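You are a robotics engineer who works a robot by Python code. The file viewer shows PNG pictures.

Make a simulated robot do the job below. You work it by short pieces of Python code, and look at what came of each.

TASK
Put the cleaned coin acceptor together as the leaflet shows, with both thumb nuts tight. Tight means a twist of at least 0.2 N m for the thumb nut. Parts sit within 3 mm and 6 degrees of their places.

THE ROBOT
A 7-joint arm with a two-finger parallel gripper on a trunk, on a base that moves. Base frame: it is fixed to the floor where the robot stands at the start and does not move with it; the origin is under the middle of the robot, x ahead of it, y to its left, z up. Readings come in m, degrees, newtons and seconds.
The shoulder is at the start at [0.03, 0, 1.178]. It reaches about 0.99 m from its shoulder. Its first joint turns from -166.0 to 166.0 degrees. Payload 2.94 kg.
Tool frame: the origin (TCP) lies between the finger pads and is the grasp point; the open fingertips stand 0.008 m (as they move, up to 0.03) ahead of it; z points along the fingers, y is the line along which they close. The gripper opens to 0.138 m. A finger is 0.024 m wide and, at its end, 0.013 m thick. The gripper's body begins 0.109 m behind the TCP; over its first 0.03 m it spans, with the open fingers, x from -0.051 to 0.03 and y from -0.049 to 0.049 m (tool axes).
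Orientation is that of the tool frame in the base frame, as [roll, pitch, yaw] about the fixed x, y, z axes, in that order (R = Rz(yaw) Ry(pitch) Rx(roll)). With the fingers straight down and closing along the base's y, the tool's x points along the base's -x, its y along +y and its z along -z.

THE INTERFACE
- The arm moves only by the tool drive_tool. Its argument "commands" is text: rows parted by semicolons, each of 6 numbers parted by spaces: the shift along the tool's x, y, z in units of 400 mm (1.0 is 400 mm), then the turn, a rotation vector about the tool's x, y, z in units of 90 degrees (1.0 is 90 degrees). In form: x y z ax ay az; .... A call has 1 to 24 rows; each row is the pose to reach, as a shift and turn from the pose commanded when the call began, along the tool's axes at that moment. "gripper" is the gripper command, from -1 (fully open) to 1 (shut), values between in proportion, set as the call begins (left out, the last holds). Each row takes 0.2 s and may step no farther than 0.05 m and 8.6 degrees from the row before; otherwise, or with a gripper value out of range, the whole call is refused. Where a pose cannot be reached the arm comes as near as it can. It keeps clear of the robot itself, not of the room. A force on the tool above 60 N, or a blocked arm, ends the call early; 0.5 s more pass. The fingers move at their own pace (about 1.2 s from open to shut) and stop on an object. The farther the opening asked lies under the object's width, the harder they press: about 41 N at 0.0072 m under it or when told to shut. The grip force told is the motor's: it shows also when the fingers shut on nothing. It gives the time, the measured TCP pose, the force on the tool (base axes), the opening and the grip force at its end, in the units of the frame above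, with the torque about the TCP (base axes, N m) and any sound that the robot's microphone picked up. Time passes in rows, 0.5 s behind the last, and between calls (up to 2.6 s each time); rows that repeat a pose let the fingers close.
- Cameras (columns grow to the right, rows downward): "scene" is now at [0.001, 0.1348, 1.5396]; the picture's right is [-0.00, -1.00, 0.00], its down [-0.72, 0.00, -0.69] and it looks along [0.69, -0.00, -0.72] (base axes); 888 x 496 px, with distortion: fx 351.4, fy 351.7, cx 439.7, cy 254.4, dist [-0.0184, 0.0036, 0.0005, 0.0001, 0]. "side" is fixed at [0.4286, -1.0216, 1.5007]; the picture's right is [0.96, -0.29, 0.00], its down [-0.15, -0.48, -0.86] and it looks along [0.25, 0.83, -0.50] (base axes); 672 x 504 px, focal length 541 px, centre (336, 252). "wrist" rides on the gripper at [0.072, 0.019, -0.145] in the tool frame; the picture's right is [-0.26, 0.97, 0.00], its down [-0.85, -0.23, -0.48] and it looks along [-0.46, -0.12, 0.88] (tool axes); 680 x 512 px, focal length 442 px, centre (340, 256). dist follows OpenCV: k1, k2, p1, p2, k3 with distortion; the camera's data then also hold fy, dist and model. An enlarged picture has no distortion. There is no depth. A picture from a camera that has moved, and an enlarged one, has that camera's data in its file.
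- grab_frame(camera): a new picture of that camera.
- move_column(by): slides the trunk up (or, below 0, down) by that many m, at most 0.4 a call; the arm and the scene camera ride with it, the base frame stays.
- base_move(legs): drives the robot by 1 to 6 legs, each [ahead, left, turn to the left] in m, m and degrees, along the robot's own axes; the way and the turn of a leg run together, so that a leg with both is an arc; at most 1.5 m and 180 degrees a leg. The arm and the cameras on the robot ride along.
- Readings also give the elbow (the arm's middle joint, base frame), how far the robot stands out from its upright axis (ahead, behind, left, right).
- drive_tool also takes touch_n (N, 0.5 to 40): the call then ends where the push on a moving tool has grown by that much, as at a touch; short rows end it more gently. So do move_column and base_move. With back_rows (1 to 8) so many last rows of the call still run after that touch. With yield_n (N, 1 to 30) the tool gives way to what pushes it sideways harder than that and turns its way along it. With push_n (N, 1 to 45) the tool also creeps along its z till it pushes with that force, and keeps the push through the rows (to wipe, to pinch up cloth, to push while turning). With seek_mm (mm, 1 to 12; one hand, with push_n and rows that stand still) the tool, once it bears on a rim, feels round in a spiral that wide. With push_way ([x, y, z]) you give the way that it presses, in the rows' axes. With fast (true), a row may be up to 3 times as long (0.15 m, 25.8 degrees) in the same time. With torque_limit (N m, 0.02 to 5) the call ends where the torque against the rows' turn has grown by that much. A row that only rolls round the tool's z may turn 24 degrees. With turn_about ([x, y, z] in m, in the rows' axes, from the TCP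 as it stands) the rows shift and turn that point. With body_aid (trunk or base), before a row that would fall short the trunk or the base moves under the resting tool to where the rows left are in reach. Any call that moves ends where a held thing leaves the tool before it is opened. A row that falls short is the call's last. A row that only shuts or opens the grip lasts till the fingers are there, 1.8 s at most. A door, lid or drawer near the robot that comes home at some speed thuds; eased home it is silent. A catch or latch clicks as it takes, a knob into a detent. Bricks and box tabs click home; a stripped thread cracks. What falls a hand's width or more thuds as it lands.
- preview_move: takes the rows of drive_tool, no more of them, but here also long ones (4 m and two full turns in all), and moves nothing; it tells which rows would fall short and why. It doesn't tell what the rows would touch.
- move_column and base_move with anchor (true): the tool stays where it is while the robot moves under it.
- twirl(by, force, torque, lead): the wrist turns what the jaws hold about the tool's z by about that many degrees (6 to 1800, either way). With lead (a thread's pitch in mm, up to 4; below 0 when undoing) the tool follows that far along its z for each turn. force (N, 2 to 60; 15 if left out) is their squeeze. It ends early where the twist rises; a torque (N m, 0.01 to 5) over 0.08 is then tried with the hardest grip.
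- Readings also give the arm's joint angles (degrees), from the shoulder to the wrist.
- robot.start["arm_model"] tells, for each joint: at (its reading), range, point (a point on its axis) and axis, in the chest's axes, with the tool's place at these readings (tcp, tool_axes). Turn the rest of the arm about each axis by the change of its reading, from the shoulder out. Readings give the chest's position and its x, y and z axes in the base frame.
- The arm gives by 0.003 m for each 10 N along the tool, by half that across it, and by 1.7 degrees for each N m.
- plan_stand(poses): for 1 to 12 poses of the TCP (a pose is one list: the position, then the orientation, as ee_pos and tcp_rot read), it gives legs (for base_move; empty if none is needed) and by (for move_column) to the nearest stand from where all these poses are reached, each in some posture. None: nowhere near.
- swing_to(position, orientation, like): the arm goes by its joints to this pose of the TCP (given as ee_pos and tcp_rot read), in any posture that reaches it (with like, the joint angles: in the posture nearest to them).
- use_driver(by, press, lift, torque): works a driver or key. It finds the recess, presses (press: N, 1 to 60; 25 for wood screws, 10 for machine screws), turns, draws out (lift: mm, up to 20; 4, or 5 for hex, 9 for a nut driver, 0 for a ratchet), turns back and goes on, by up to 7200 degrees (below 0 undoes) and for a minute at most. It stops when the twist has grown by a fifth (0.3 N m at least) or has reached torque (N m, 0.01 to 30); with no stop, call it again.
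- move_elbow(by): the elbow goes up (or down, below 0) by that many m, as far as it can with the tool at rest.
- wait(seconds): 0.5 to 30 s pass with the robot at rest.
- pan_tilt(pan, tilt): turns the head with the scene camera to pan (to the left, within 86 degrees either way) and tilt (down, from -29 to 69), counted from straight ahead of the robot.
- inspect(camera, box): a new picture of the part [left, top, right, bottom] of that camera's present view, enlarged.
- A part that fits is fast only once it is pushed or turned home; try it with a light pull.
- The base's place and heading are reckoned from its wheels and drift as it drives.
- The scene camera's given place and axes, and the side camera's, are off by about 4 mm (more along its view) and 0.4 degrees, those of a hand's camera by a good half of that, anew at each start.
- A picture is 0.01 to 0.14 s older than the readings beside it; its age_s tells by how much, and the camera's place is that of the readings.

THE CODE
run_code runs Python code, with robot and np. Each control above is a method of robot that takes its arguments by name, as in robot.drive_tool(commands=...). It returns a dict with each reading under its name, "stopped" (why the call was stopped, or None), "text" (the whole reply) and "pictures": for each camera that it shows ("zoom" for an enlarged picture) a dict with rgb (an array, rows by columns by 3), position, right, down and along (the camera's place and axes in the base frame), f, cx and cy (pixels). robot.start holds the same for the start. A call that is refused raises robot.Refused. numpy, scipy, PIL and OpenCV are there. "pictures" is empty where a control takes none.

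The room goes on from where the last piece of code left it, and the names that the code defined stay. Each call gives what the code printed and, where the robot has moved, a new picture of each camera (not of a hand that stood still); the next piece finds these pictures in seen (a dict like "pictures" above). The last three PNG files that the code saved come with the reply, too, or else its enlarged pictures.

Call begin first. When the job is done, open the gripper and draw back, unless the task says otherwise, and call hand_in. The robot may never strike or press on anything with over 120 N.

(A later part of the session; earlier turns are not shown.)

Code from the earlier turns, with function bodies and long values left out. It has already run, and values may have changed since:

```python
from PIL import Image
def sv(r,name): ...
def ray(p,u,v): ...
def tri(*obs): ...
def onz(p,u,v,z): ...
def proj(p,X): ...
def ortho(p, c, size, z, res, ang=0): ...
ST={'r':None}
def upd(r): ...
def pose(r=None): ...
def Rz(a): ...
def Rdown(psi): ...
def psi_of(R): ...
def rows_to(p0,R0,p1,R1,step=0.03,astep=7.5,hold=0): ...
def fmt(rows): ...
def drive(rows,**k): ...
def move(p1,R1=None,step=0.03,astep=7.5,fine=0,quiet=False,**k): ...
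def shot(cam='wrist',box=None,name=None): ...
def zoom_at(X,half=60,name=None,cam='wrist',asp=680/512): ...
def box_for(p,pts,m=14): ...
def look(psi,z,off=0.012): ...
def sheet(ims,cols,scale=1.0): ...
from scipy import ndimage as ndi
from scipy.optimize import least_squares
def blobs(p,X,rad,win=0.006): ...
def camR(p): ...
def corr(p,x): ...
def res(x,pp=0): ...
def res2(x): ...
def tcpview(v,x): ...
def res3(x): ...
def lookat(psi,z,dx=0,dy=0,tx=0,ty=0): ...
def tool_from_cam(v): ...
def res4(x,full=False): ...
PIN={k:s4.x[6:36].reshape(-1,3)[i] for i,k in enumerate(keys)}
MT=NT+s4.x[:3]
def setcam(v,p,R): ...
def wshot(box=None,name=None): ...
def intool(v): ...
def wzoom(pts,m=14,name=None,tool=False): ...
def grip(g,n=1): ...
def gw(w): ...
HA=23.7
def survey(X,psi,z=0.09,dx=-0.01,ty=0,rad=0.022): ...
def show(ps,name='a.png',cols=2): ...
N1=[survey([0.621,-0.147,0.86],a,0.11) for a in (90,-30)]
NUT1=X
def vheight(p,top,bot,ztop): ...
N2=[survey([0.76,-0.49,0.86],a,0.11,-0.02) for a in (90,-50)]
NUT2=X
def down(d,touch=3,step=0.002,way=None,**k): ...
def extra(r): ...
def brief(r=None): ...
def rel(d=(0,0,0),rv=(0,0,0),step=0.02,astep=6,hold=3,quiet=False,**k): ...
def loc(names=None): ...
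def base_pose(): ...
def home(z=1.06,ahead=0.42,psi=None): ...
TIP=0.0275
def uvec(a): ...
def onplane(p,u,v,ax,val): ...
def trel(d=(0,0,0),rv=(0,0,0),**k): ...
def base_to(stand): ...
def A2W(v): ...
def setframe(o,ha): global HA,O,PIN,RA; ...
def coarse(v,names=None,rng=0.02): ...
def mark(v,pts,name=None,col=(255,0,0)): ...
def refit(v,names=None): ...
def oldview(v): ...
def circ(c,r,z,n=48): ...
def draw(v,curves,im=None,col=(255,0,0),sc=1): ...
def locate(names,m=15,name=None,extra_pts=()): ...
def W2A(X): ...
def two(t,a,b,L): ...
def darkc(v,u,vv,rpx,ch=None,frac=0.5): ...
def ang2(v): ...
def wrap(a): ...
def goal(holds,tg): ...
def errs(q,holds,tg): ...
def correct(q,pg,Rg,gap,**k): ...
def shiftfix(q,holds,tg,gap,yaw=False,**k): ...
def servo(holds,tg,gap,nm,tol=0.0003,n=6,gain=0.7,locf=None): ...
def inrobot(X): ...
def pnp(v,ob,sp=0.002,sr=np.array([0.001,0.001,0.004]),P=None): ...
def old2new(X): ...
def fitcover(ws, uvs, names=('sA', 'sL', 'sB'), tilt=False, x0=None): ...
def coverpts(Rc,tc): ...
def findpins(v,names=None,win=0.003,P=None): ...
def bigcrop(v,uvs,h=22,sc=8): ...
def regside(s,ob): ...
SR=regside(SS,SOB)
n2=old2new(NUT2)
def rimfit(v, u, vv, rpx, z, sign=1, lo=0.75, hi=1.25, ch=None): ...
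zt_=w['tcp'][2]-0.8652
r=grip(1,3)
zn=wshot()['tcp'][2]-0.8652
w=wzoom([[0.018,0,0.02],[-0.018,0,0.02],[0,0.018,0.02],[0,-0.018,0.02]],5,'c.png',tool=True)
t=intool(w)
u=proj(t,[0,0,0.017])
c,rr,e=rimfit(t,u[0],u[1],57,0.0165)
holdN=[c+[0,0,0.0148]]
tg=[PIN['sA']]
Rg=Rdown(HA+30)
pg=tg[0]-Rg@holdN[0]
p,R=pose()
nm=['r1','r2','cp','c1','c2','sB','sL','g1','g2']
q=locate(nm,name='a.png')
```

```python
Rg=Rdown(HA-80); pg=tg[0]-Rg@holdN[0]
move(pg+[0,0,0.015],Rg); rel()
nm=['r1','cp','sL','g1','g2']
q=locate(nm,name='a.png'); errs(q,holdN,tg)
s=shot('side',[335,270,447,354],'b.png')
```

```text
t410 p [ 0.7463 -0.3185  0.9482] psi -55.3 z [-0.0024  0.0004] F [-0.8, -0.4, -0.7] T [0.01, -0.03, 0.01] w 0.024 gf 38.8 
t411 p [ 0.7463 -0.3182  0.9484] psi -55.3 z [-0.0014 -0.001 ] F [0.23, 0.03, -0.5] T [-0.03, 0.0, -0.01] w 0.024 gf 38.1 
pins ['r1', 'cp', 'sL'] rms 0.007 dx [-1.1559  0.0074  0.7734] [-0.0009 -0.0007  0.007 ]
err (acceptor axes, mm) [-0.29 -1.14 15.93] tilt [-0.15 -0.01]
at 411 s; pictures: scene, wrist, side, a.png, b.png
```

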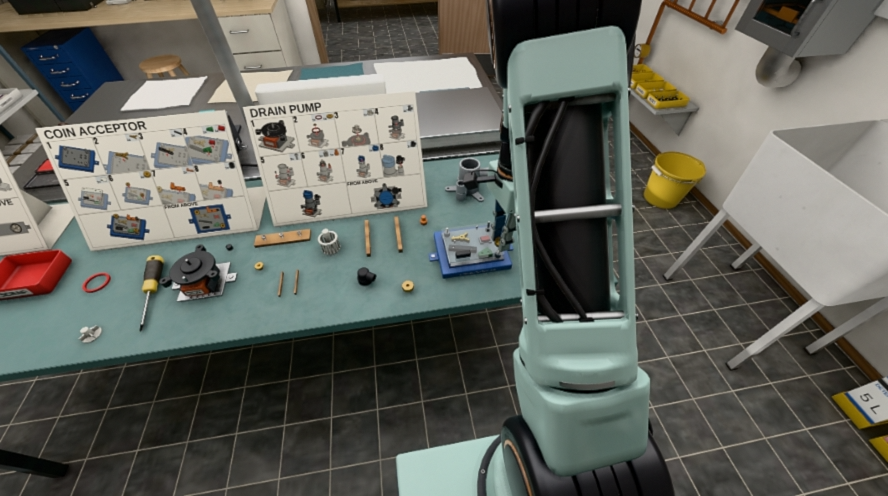

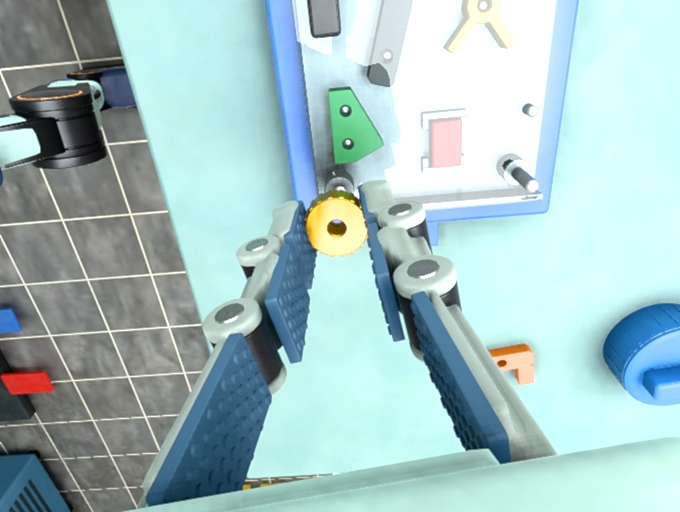

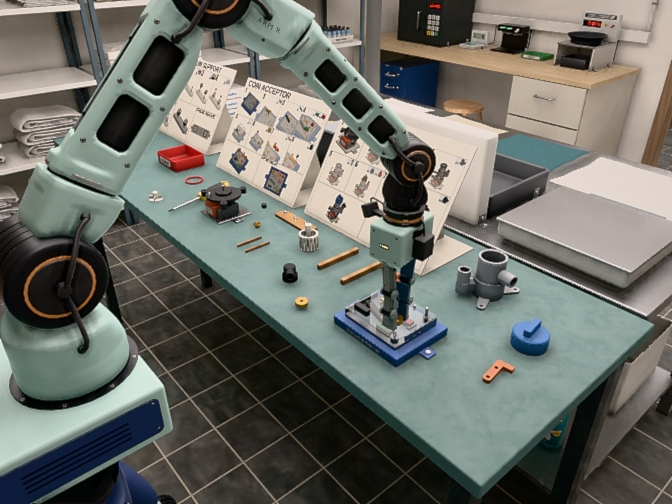

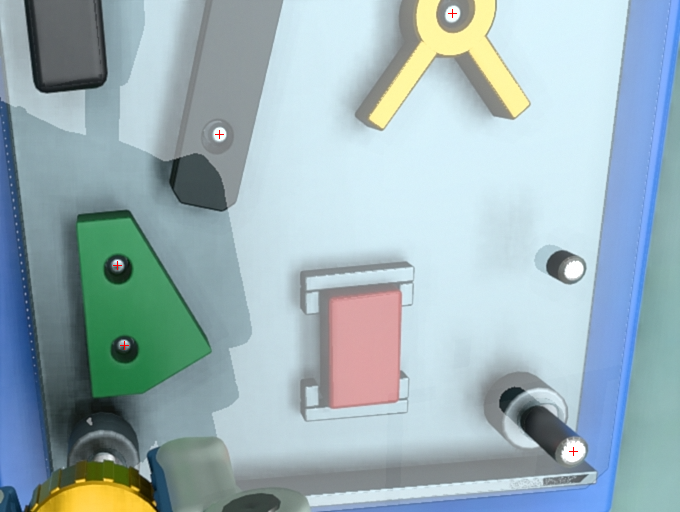

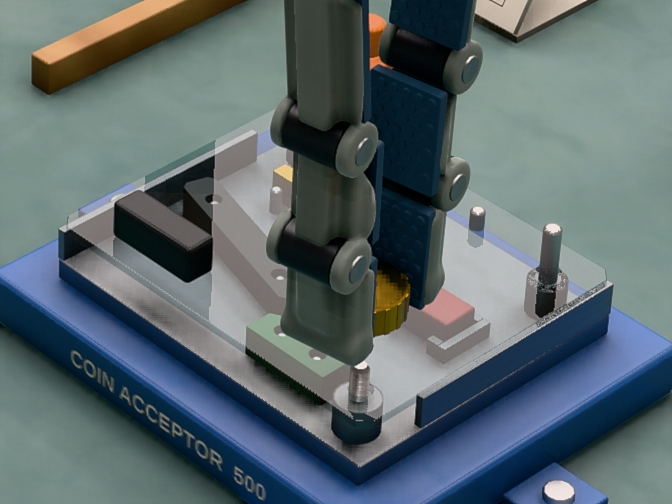

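```python
shiftfix(q,holdN,tg,0.007)
q=servo(holdN,tg,0.002,nm,tol=0.0003,gain=0.6)
r=down(0.007,3,0.0005)
q=locate(nm); errs(q,holdN,tg)
w=wzoom([[0.018,0,0.02],[-0.018,0,0.02],[0,0.018,0.02],[0,-0.018,0.02]],5,'a.png',tool=True)
s=shot('side',[335,280,447,364],'b.png')
```

```text
t413 p [ 0.7455 -0.3175  0.9408] psi -55.3 z [-0.0014 -0.001 ] F [0.06, -0.09, -0.2] T [-0.03, 0.01, -0.01] w 0.024 gf 38.1 
pins ['r1', 'cp', 'sL'] rms 0.010 dx [-1.0241 -0.614   0.8781] [-0.005  -0.0019  0.0057]
err (acceptor axes, mm) [ 0.11 -0.49  7.51] tilt [-0.11 -0.02]
pins ['r1', 'cp', 'sL'] rms 0.012 dx [-0.5723  0.162   0.4362] [-0.0013 -0.0017  0.0243]
err (acceptor axes, mm) [-0.8  -0.25  1.63] tilt [-0.14  0.  ]
pins ['r1', 'sL'] rms 0.001 dx [-0.8432 -0.171   0.4038] [ 0.0016 -0.0003 -0.078 ]
err (acceptor axes, mm) [0.37 0.39 1.74] tilt [-0.19  0.04]
pins ['r1', 'sL'] rms 0.002 dx [-1.3787 -0.3779  0.5189] [ 0.0021 -0.0002 -0.1074]
err (acceptor axes, mm) [0.43 0.51 2.67] tilt [-0.1   0.02]
pins ['r1', 'cp', 'sL', 'g2'] rms 0.043 dx [-0.4572 -0.7441 -0.0438] [ 0.0048  0.0098 -0.0802]
err (acceptor axes, mm) [-0.08 -0.44  1.58] tilt [-0.16  0.18]
pins ['r1', 'cp', 'sL'] rms 0.011 dx [-0.7258 -0.4675  0.2436] [-0.0063 -0.0023 -0.0205]
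err (acceptor axes, mm) [-0.06  0.2   2.34] tilt [-0.16  0.06]
t422 p [ 0.7461 -0.3185  0.9289] psi -55.1 z [-0.002   0.0029] F [0.6, -0.6, -0.5] T [0.0, 0.01, 0.01] w 0.024 gf 38.3 
pins ['r1', 'sL'] rms 0.002 dx [-1.3551 -0.4083  0.5181] [ 0.0018 -0.0003 -0.0902]
err (acceptor axes, mm) [-0.01 -0.42 -4.35] tilt [-0.16  0.17]
at 422 s; pictures: scene, wrist, side, a.png, b.png
```

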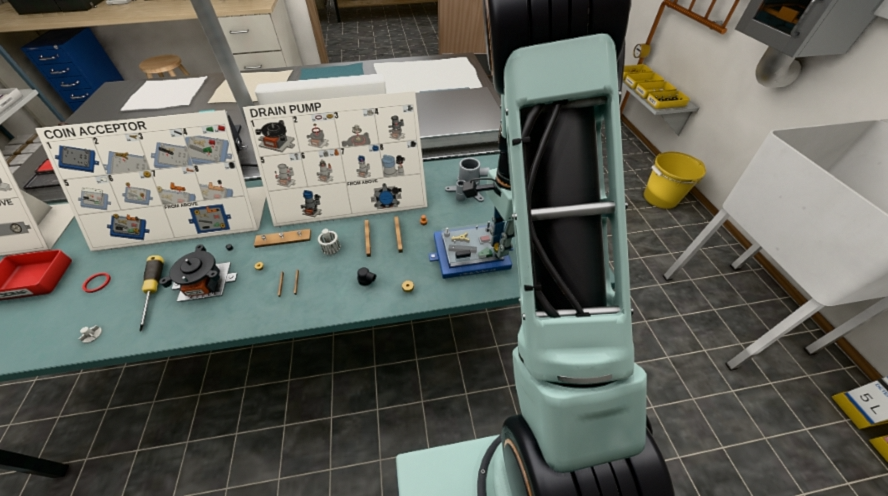

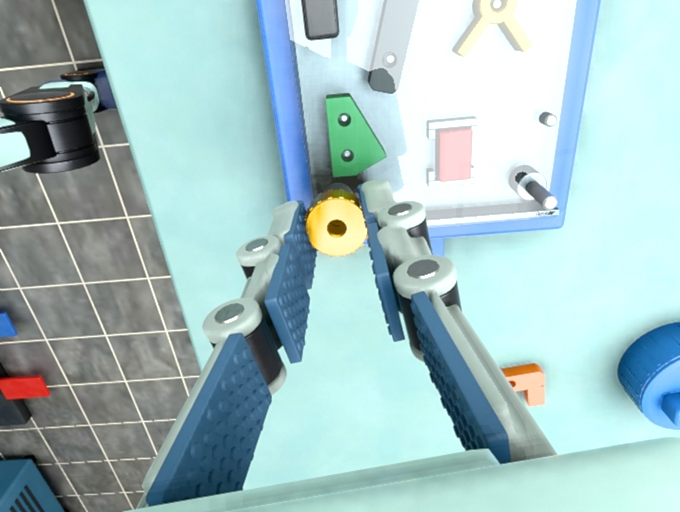

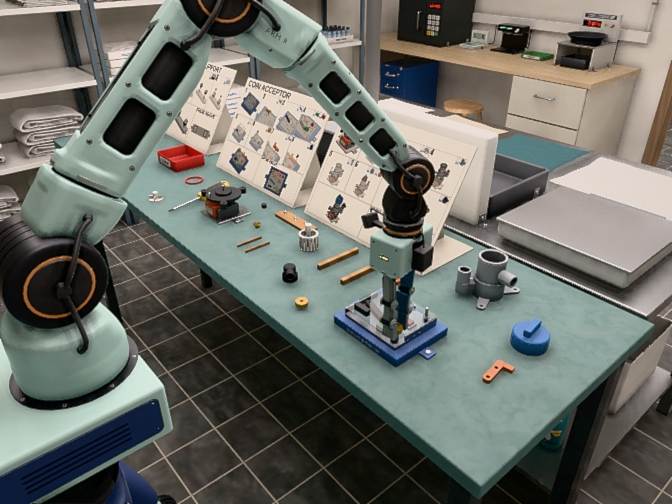

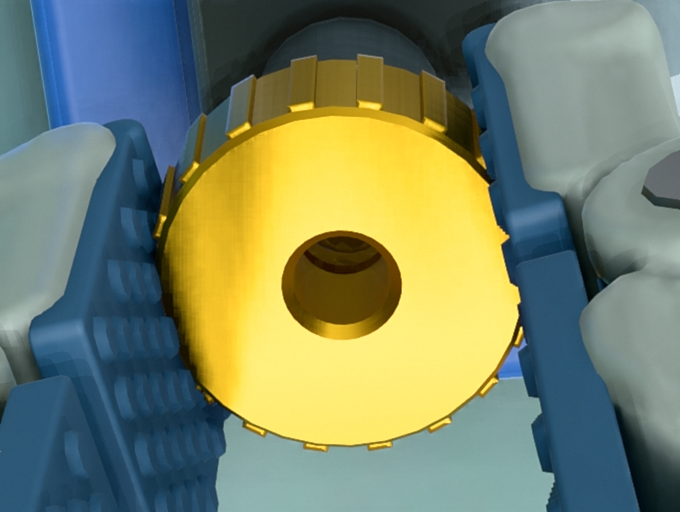

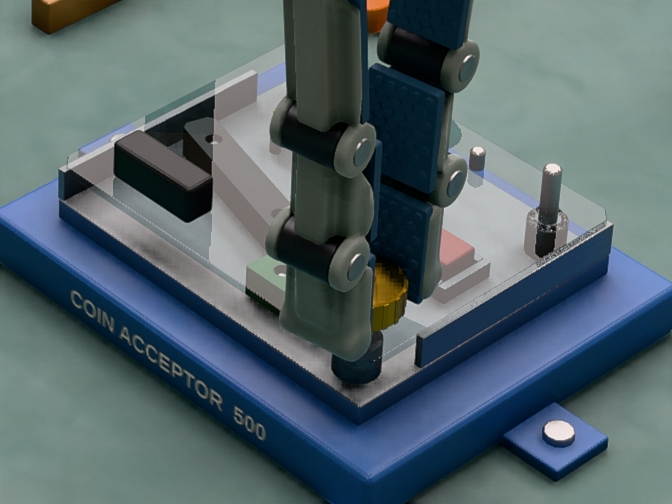

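```python
r=down(0.005,3,0.0004)
r=upd(robot.wait(seconds=0.6)); brief(r)
q=locate(nm); errs(q,holdN,tg)
print(r['text'])
```

```text
>> stopped in row 5: the force on the tool changed by as much as was asked; the commanded pose now lies on the row's line, as far along as the tool got
t424 p [ 0.7473 -0.3168  0.928 ] psi -55.1 z [-0.0044  0.0033] F [0.2, 0.7, 0.1] T [0.03, 0.02, -0.04] w 0.024 gf 38.2 STOP
t424 p [ 0.7473 -0.3168  0.928 ] psi -55.1 z [-0.0044  0.0033] F [0.22, 0.21, 0.1] T [0.0, 0.04, -0.03] w 0.024 gf 37.7 
pins ['r1', 'sL'] rms 0.002 dx [-0.8658 -0.0187  0.7282] [ 0.003  -0.001  -0.1474]
err (acceptor axes, mm) [-0.23 -0.1  -5.29] tilt [-0.23  0.1 ]
time: 424.4
ee_pos: [0.7473, -0.3168, 0.928]
tcp_rot: [-179.9, -0.3, 124.9]
wrist_force: [-0.3, 0.3, -0.1]
mean force: [0.22, 0.21, 0.1]
torque: [0.0, 0.04, -0.03]
gripper_width: 0.024
grip_force: 37.7
joint angles: [-1.2, 37.8, -17.4, 103.5, 16.2, 41.4, 55.2]
elbow: [0.4891, -0.3247, 1.4438]
trunk travel left (down, up): [-0.398, 0.056]
robot x, y, heading: [0.2387, -0.4377, 25.0]
stands out: [0.564, 0.283, 0.283, 0.283]
chest position: [0.2397, -0.44, 1.1773]
chest axes: [[0.9056, 0.4242, 0.0], [-0.4242, 0.9056, 0.0], [0.0, 0.0, 1.0]]
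head pan, tilt: [-9.9, 50.1]
at 424 s; pictures: scene, wrist, side, 687_zoom.png
```

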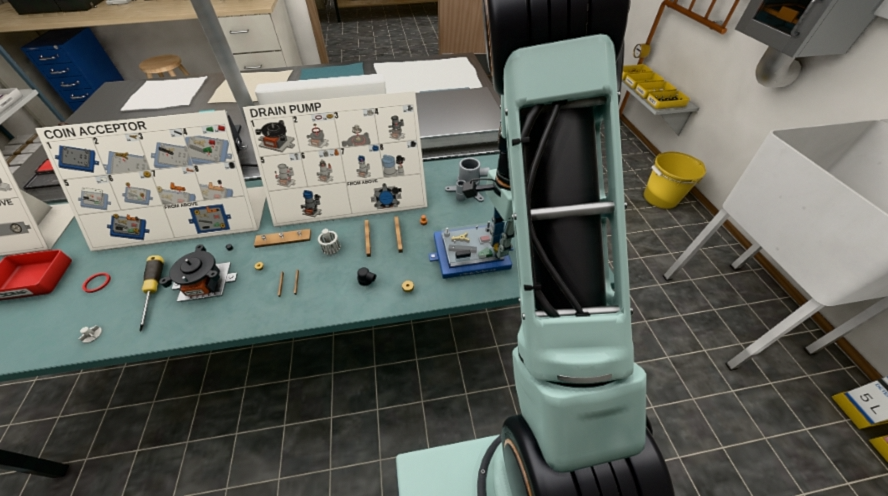

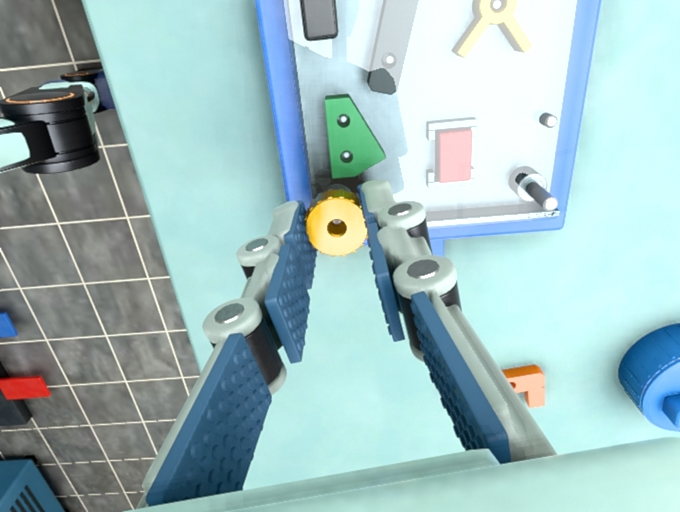

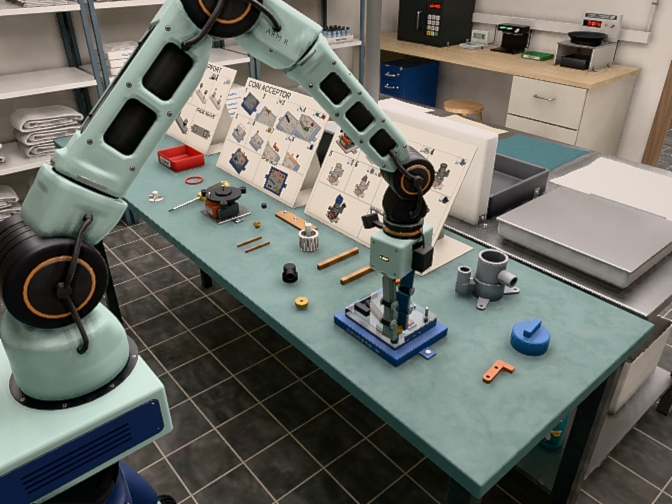

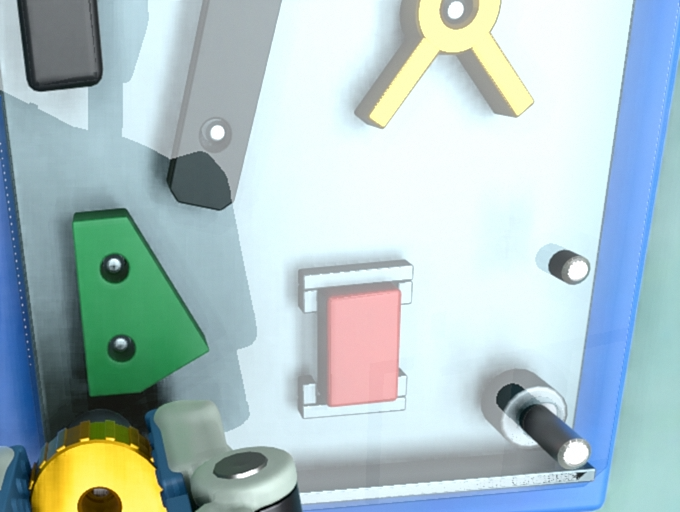

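```python
rel([0,0,-0.0009])
r=upd(robot.twirl(by=540,force=15,torque=0.3,lead=1.0)); print(r['text'])
s=shot('side',[335,280,447,364],'b.png')
w=wzoom([[0.018,0,0.02],[-0.018,0,0.02],[0,0.018,0.02],[0,-0.018,0.02]],5,'a.png',tool=True)
```

```text
t425 p [ 0.7473 -0.3168  0.928 ] psi -55.1 z [-0.002   0.0029] F [-0.2, 0.1, 2.28] T [-0.01, 0.02, -0.02] w 0.024 gf 38.3 
time: 459.0
ee_pos: [0.7466, -0.318, 0.9256]
tcp_rot: [-179.6, -0.6, 124.9]
wrist_force: [0.8, 0.8, -0.7]
mean force: [0.13, 0.02, -0.11]
torque: [-0.01, -0.02, 0.04]
gripper_width: 0.0369
grip_force: 0.0
joint angles: [-1.4, 38.4, -17.9, 103.0, 17.2, 41.9, 54.4]
elbow: [0.4931, -0.3256, 1.4385]
trunk travel left (down, up): [-0.398, 0.056]
robot x, y, heading: [0.2387, -0.4377, 25.0]
stands out: [0.566, 0.283, 0.283, 0.283]
chest position: [0.2397, -0.4401, 1.1773]
chest axes: [[0.9056, 0.4242, 0.0], [-0.4242, 0.9056, 0.0], [0.0, 0.0, 1.0]]
head pan, tilt: [-9.9, 50.1]
fingers rolled: 540.0
strokes: 5
at 459 s; pictures: scene, wrist, side, b.png, a.png
```

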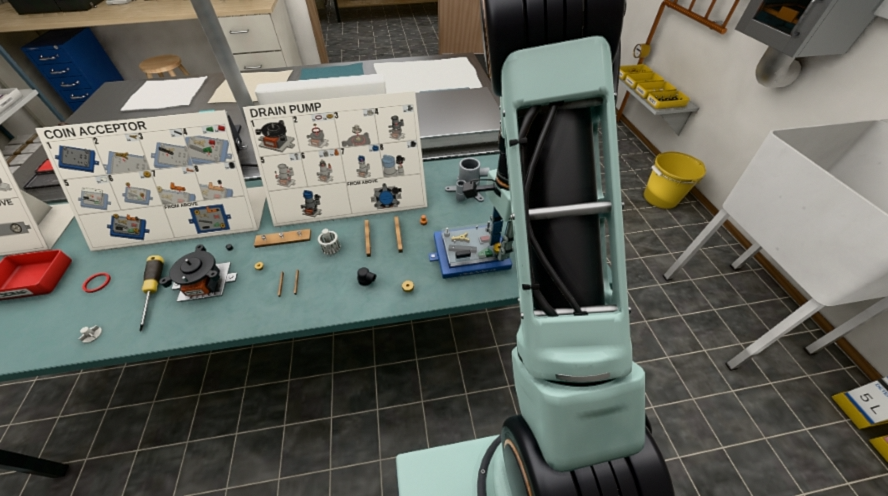

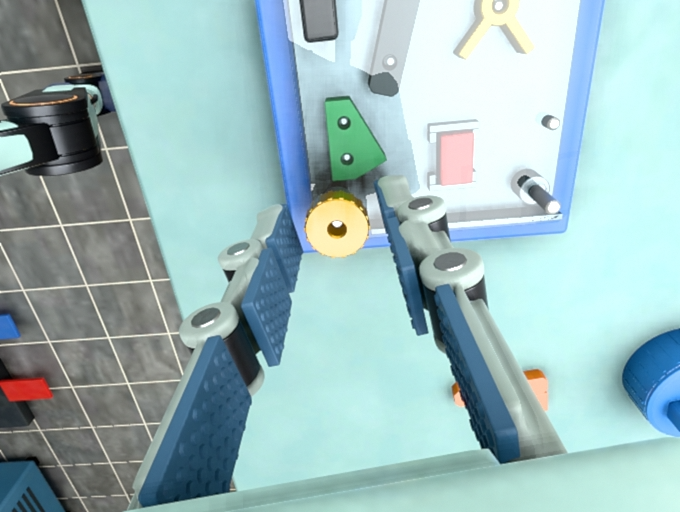

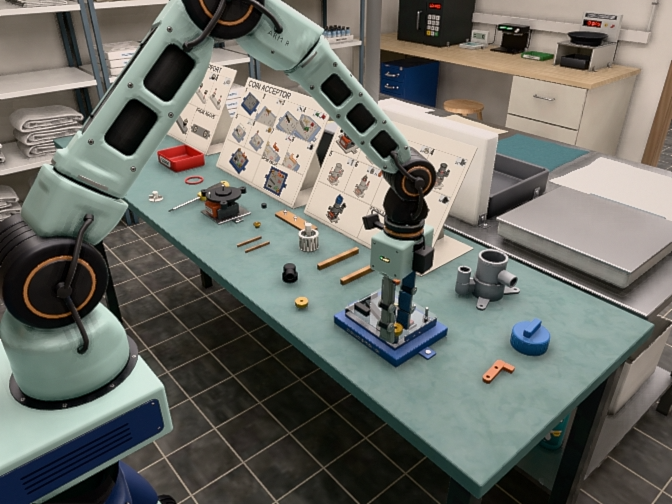

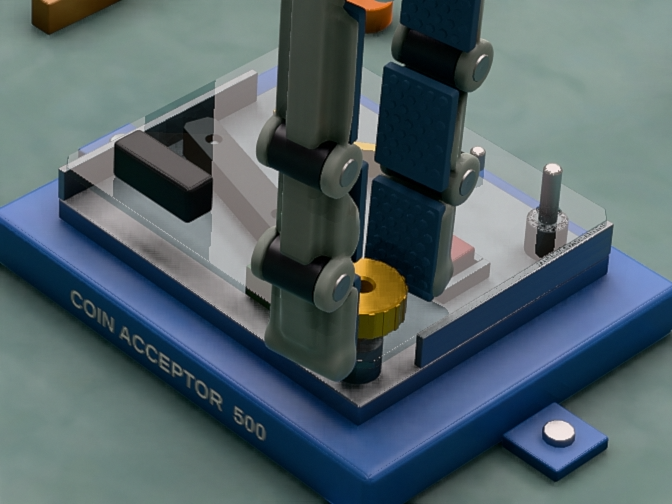

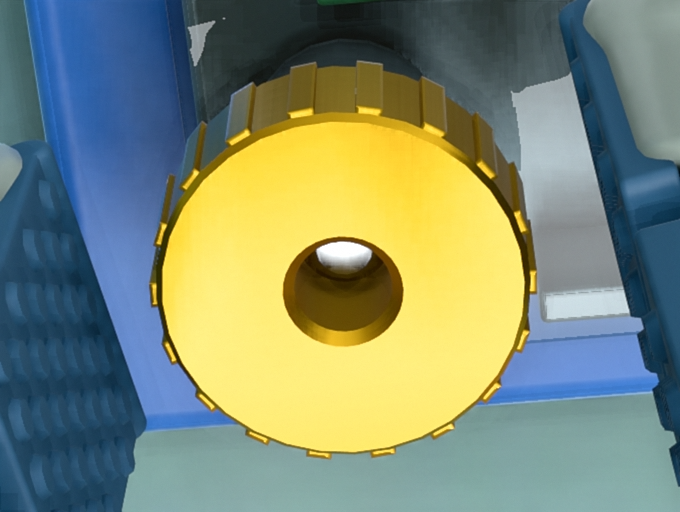

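```python
r=upd(robot.twirl(by=1080,force=15,torque=0.3,lead=1.0)); print(r['text'])
s=shot('side',[335,280,447,364],'b.png')
w=wzoom([[0.018,0,0.02],[-0.018,0,0.02],[0,0.018,0.02],[0,-0.018,0.02]],5,'a.png',tool=True)
```

```text
time: 530.9
ee_pos: [0.7464, -0.3173, 0.9234]
tcp_rot: [-178.8, -0.5, 80.0]
wrist_force: [0.6, 0.0, 0.1]
mean force: [-0.2, -0.05, 0.14]
torque: [-0.03, -0.01, 0.0]
gripper_width: 0.0364
grip_force: 0.2
joint angles: [-8.7, 41.0, -28.2, 102.7, 27.7, 44.3, 90.9]
elbow: [0.4922, -0.2961, 1.4296]
trunk travel left (down, up): [-0.398, 0.056]
robot x, y, heading: [0.2387, -0.4377, 25.0]
stands out: [0.594, 0.283, 0.283, 0.283]
chest position: [0.2397, -0.4401, 1.1773]
chest axes: [[0.9056, 0.4242, 0.0], [-0.4242, 0.9056, 0.0], [0.0, 0.0, 1.0]]
head pan, tilt: [-9.9, 50.1]
fingers rolled: 937.0
strokes: 9
stopped: the twist at the wrist rose to the torque asked for
at 531 s; pictures: scene, wrist, side, b.png, a.png
```

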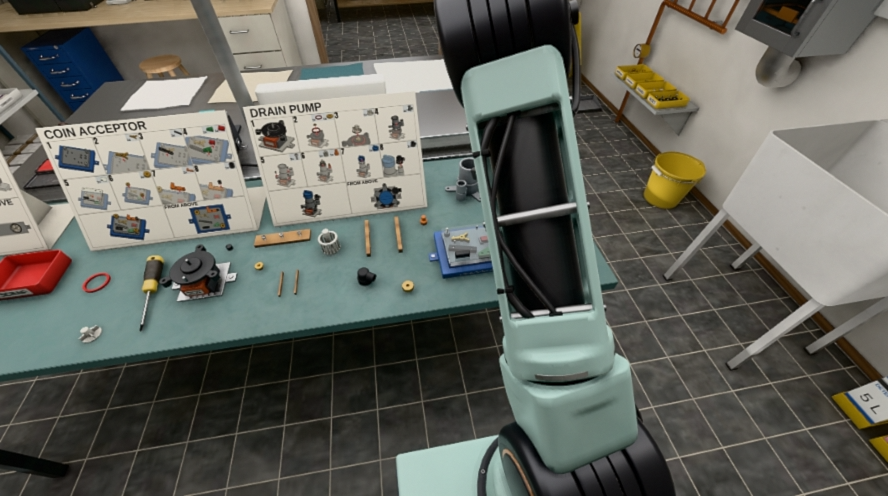

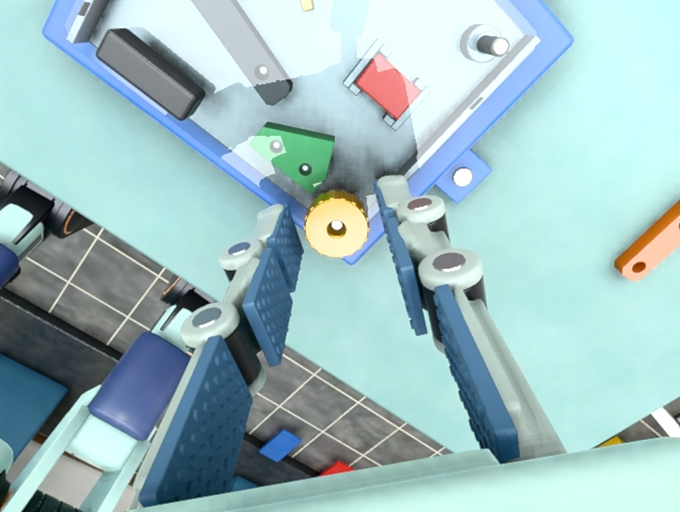

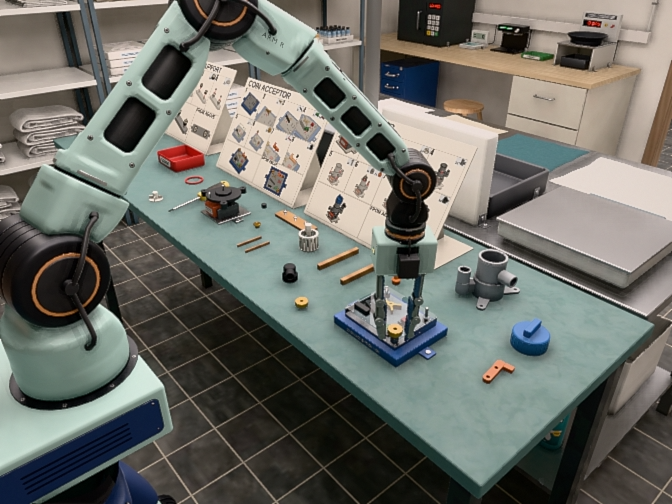

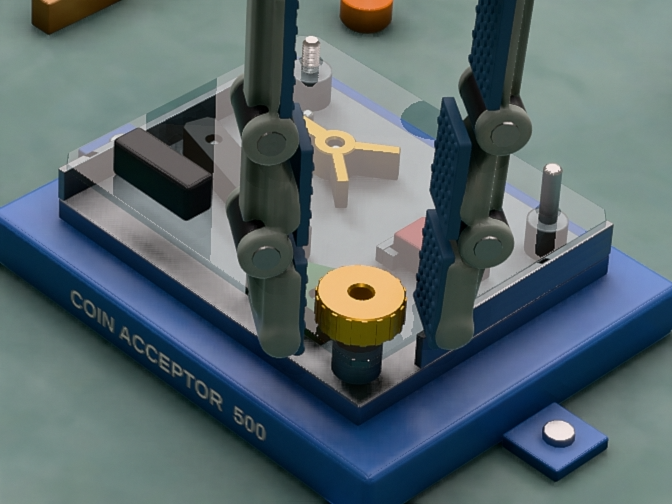

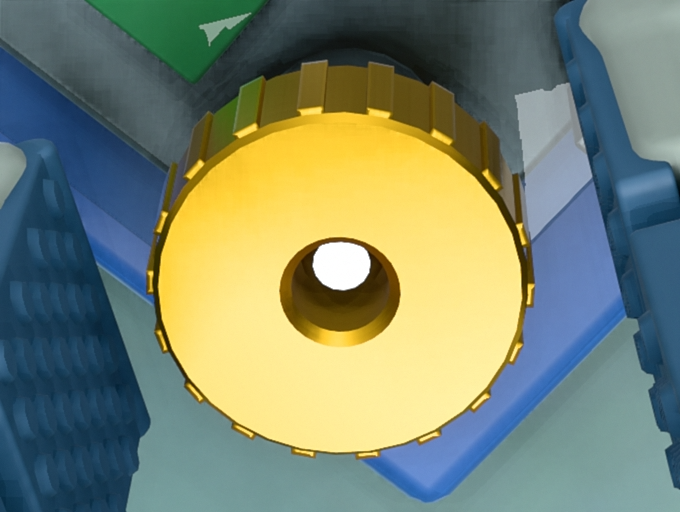

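```python
r=upd(robot.wait(seconds=0.5)); brief(r)
s=shot('side',[335,270,447,354]); sr=dict(SR); sr['rgb']=s['rgb']
g_=s['rgb'].astype(float).mean(2)
# nut top height from the side view: hole centre lies on the stud's axis
def axis_height(v,uv,k):
    o,d=ray(v,*uv); tt=((PIN[k]-o)[:2]@d[:2])/(d[:2]@d[:2]); X=o+tt*d; return X[2],np.linalg.norm((X-PIN[k])[:2])
print('nut A top',axis_height(sr,(361.5,292+60),'sA'))
wa=wzoom([[0.018,0,0.02],[-0.018,0,0.02],[0,0.018,0.02],[0,-0.018,0.02]],5,tool=True)
r=grip(1,4); brief(r)
T0=np.mean([upd(robot.wait(seconds=0.5))['torque'][2] for i in range(4)]); print('Tz at rest',T0)
for i in range(6):
    r=drive([np.r_[0,0,0,0,0,0.7/90]]*4)
    Tz=np.mean([upd(robot.wait(seconds=0.5))['torque'][2] for j in range(3)]); print(i,'psi %.1f'%psi_of(pose()[1]),'Tz %.3f'%Tz,ST['r'].get('mean force'))
    if abs(Tz)>0.25: break
r=grip(gw(0.037),4); brief(r)
wb=wzoom([[0.018,0,0.02],[-0.018,0,0.02],[0,0.018,0.02],[0,-0.018,0.02]],5,tool=True)
show([wa,wb]); Image.fromarray(s['rgb']).save('b.png')
```

```text
t531 p [ 0.7464 -0.3173  0.9234] psi -100.0 z [-0.0191  0.0122] F [0.09, -0.11, 0.73] T [0.01, -0.02, -0.01] w 0.0364 gf 0.1 
nut A top (np.float64(0.9071026828097928), np.float64(0.00029302276604194276))
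t533 p [ 0.7463 -0.3173  0.9233] psi -99.9 z [-0.0194  0.0105] F [-0.06, -0.22, 0.09] T [-0.02, -0.01, 0.14] w 0.0246 gf 40.8 
Tz at rest 0.11499999999999999
0 psi -100.7 Tz 0.153 [-0.25, -0.36, -0.04]
1 psi -101.4 Tz 0.117 [-0.06, -0.27, 0.41]
2 psi -102.1 Tz 0.160 [0.38, 0.12, 0.03]
3 psi -102.6 Tz 0.123 [-0.14, -0.46, -0.12]
4 psi -103.4 Tz 0.123 [0.12, -0.17, 0.07]
5 psi -104.2 Tz 0.113 [0.19, -0.1, -0.18]
t550 p [ 0.7463 -0.3174  0.9234] psi -104.2 z [-0.0203  0.0195] F [-0.08, 0.0, 0.32] T [0.0, 0.01, -0.01] w 0.0371 gf 0.0
at 550 s; pictures: scene, wrist, side, a.png, b.png
```

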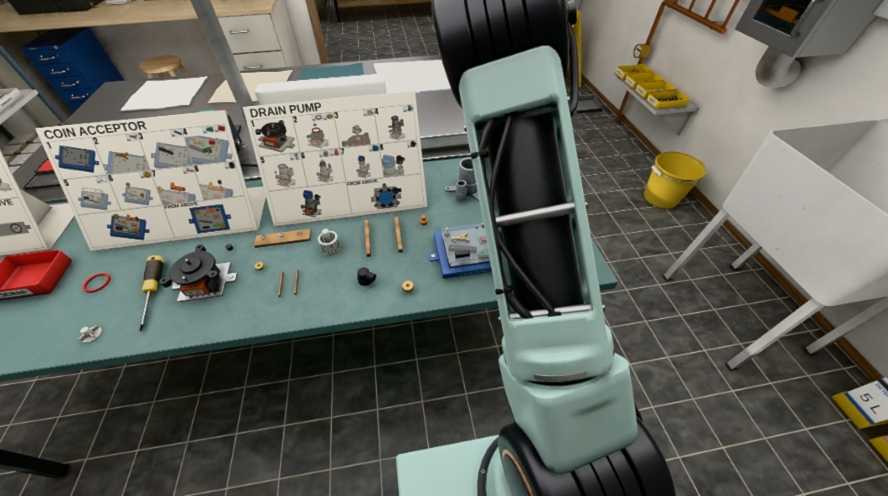

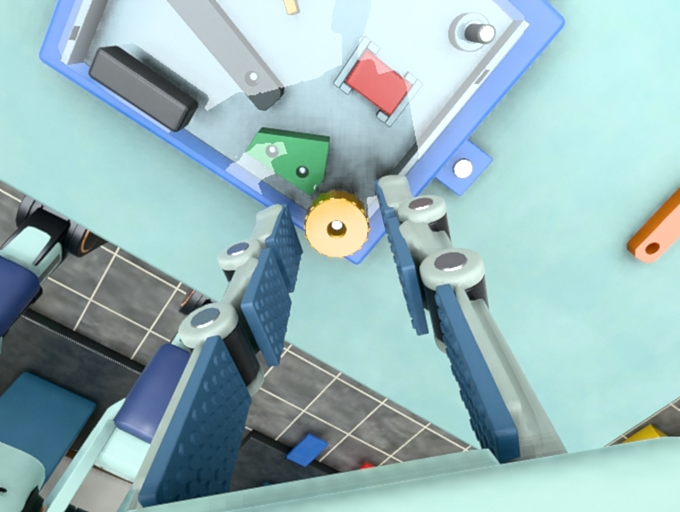

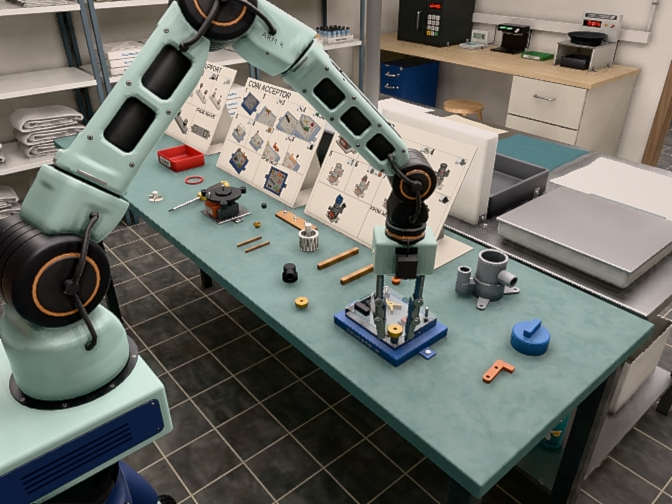

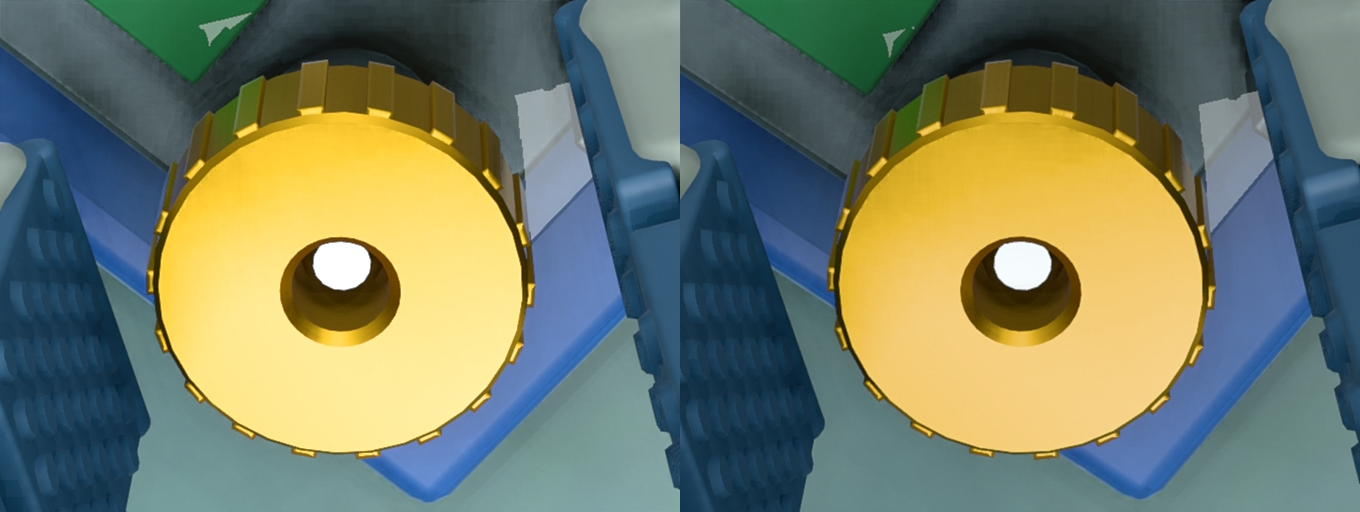

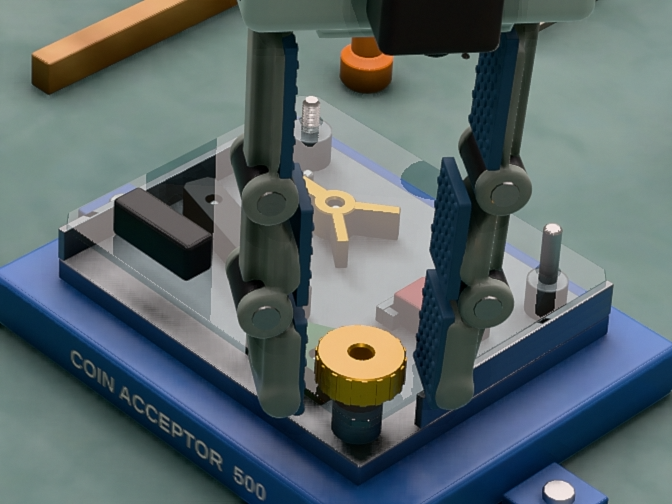

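```python
r=grip(1,4); brief(r)
tot=0
for i in range(12):
    r=drive([np.r_[0,0,0,0,0,1.5/90],np.r_[0,0,0,0,0,3/90]],torque_limit=0.25); tot+=3
    t1=r['torque'][2]; st=r['stopped']
    ts=[upd(robot.wait(seconds=0.5))['torque'][2] for j in range(3)]
    print(tot,'psi %.1f'%psi_of(pose()[1]),'Tz',t1,ts,ST['r'].get('mean force'),ST['r']['gripper_width'],ST['r']['grip_force'])
    if np.mean(ts)>0.27 or st: break
wc=wzoom([[0.018,0,0.02],[-0.018,0,0.02],[0,0.018,0.02],[0,-0.018,0.02]],5,tool=True)
show([wb,wc])
```

```text
t552 p [ 0.7463 -0.3174  0.9233] psi -104.1 z [-0.0173  0.0169] F [0.23, -0.09, 0.06] T [-0.01, -0.01, 0.1] w 0.0246 gf 40.3 
  >> stopped in row 2: the torque grew by the amount asked; the commanded pose is now the measured one
3 psi -104.5 Tz 0.09 [0.12, 0.09, 0.11] [-0.55, -0.13, 0.15] 0.0242 40.6
at 554 s; pictures: scene, wrist, side, a.png
```

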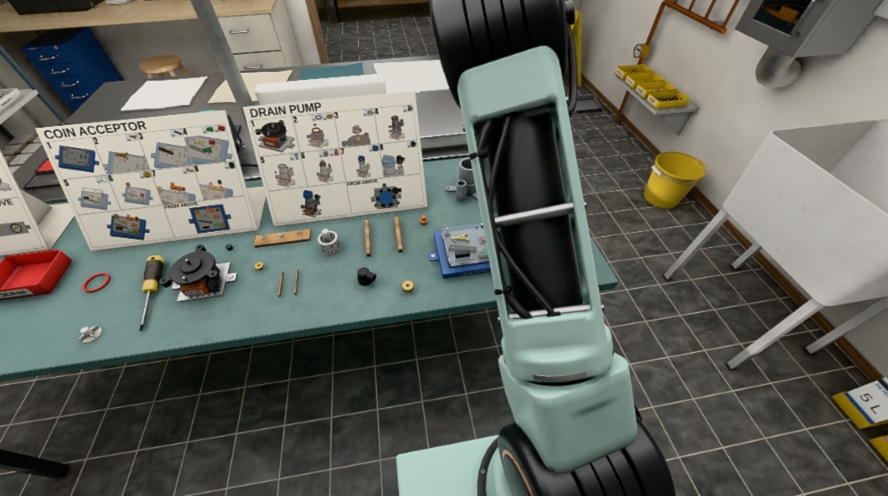

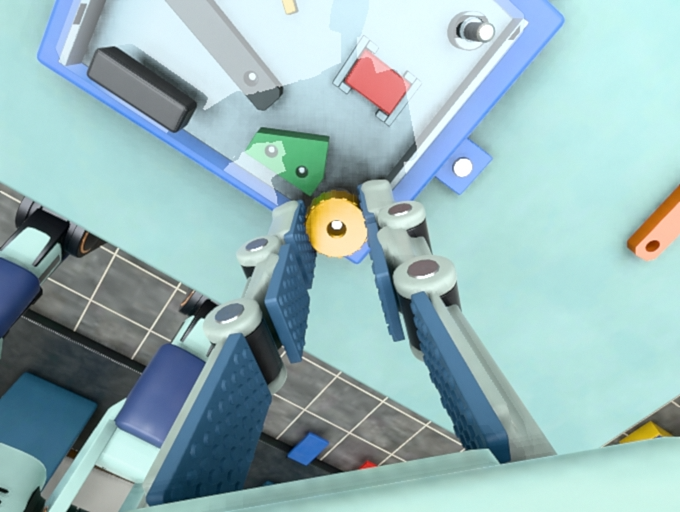

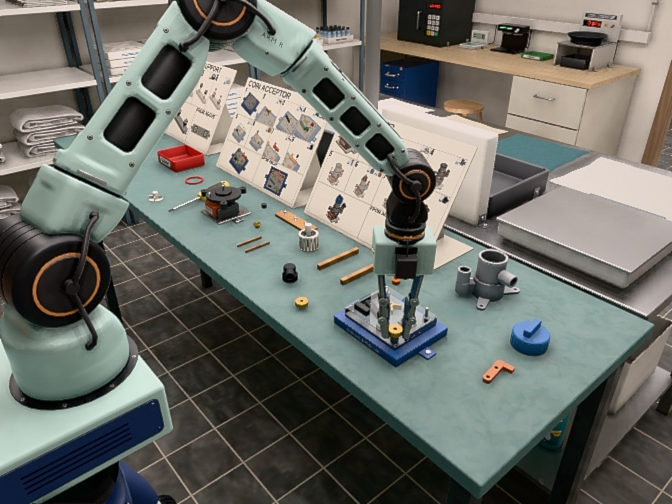

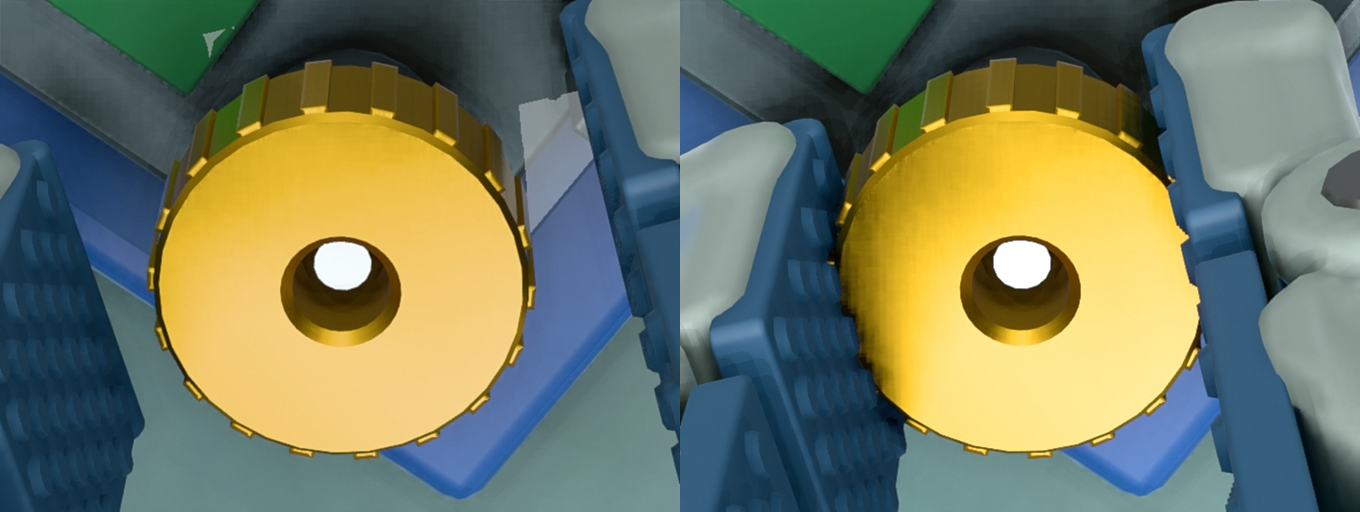

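```python
r=grip(gw(0.04),4); brief(r)
rel([0,0,0.05],step=0.006)
n1=old2new(NUT1); print(n1)
move(A2W([0.0,-0.08,0.985]),HA-40)
move([n1[0],n1[1],0.98],HA); move([n1[0],n1[1],0.905],HA,step=0.015); rel()
w=wzoom([[0.018,0,0.04],[-0.018,0,0.04],[0,0.022,0.03],[0,-0.022,0.03]],5,'a.png',tool=True); print(w['tcp'],proj(w,n1))
s=shot('side',[335,270,447,354],'b.png')
```

```text
t555 p [ 0.7463 -0.3174  0.9233] psi -104.5 z [-0.0177  0.0154] F [-0.15, 0.22, 0.19] T [0.01, -0.05, 0.0] w 0.0401 gf 0.1 
t558 p [ 0.7468 -0.3164  0.9737] psi -104.5 z [-0.0193  0.0158] F [0.38, -0.13, 0.24] T [0.01, 0.0, 0.01] w 0.0401 gf 0.2 
[ 0.6173 -0.1314  0.8654]
t561 p [ 0.6908 -0.2841  0.984 ] psi -15.3 z [ 0.002 -0.006] F [-0.4, -1.2, 0.8] T [0.02, 0.02, 0.02] w 0.0401 gf 0.0 
t562 p [ 0.6169 -0.13    0.9807] psi 24.7 z [0.0003 0.0078] F [-0.1, 1.2, -0.8] T [-0.03, 0.05, 0.01] w 0.0401 gf 0.0 
t564 p [ 0.6165 -0.1326  0.9048] psi 24.7 z [-0.0024 -0.003 ] F [0.6, 0.3, -0.7] T [-0.05, -0.01, -0.01] w 0.0401 gf 0.2 
t565 p [ 0.6171 -0.1326  0.9049] psi 24.7 z [-0.0024 -0.003 ] F [-0.19, 0.22, -0.12] T [0.0, 0.03, -0.01] w 0.0401 gf 0.0 
[ 0.6173 -0.1328  0.9051] [360.4043 272.4609]
at 565 s; pictures: scene, wrist, side, a.png, b.png
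```

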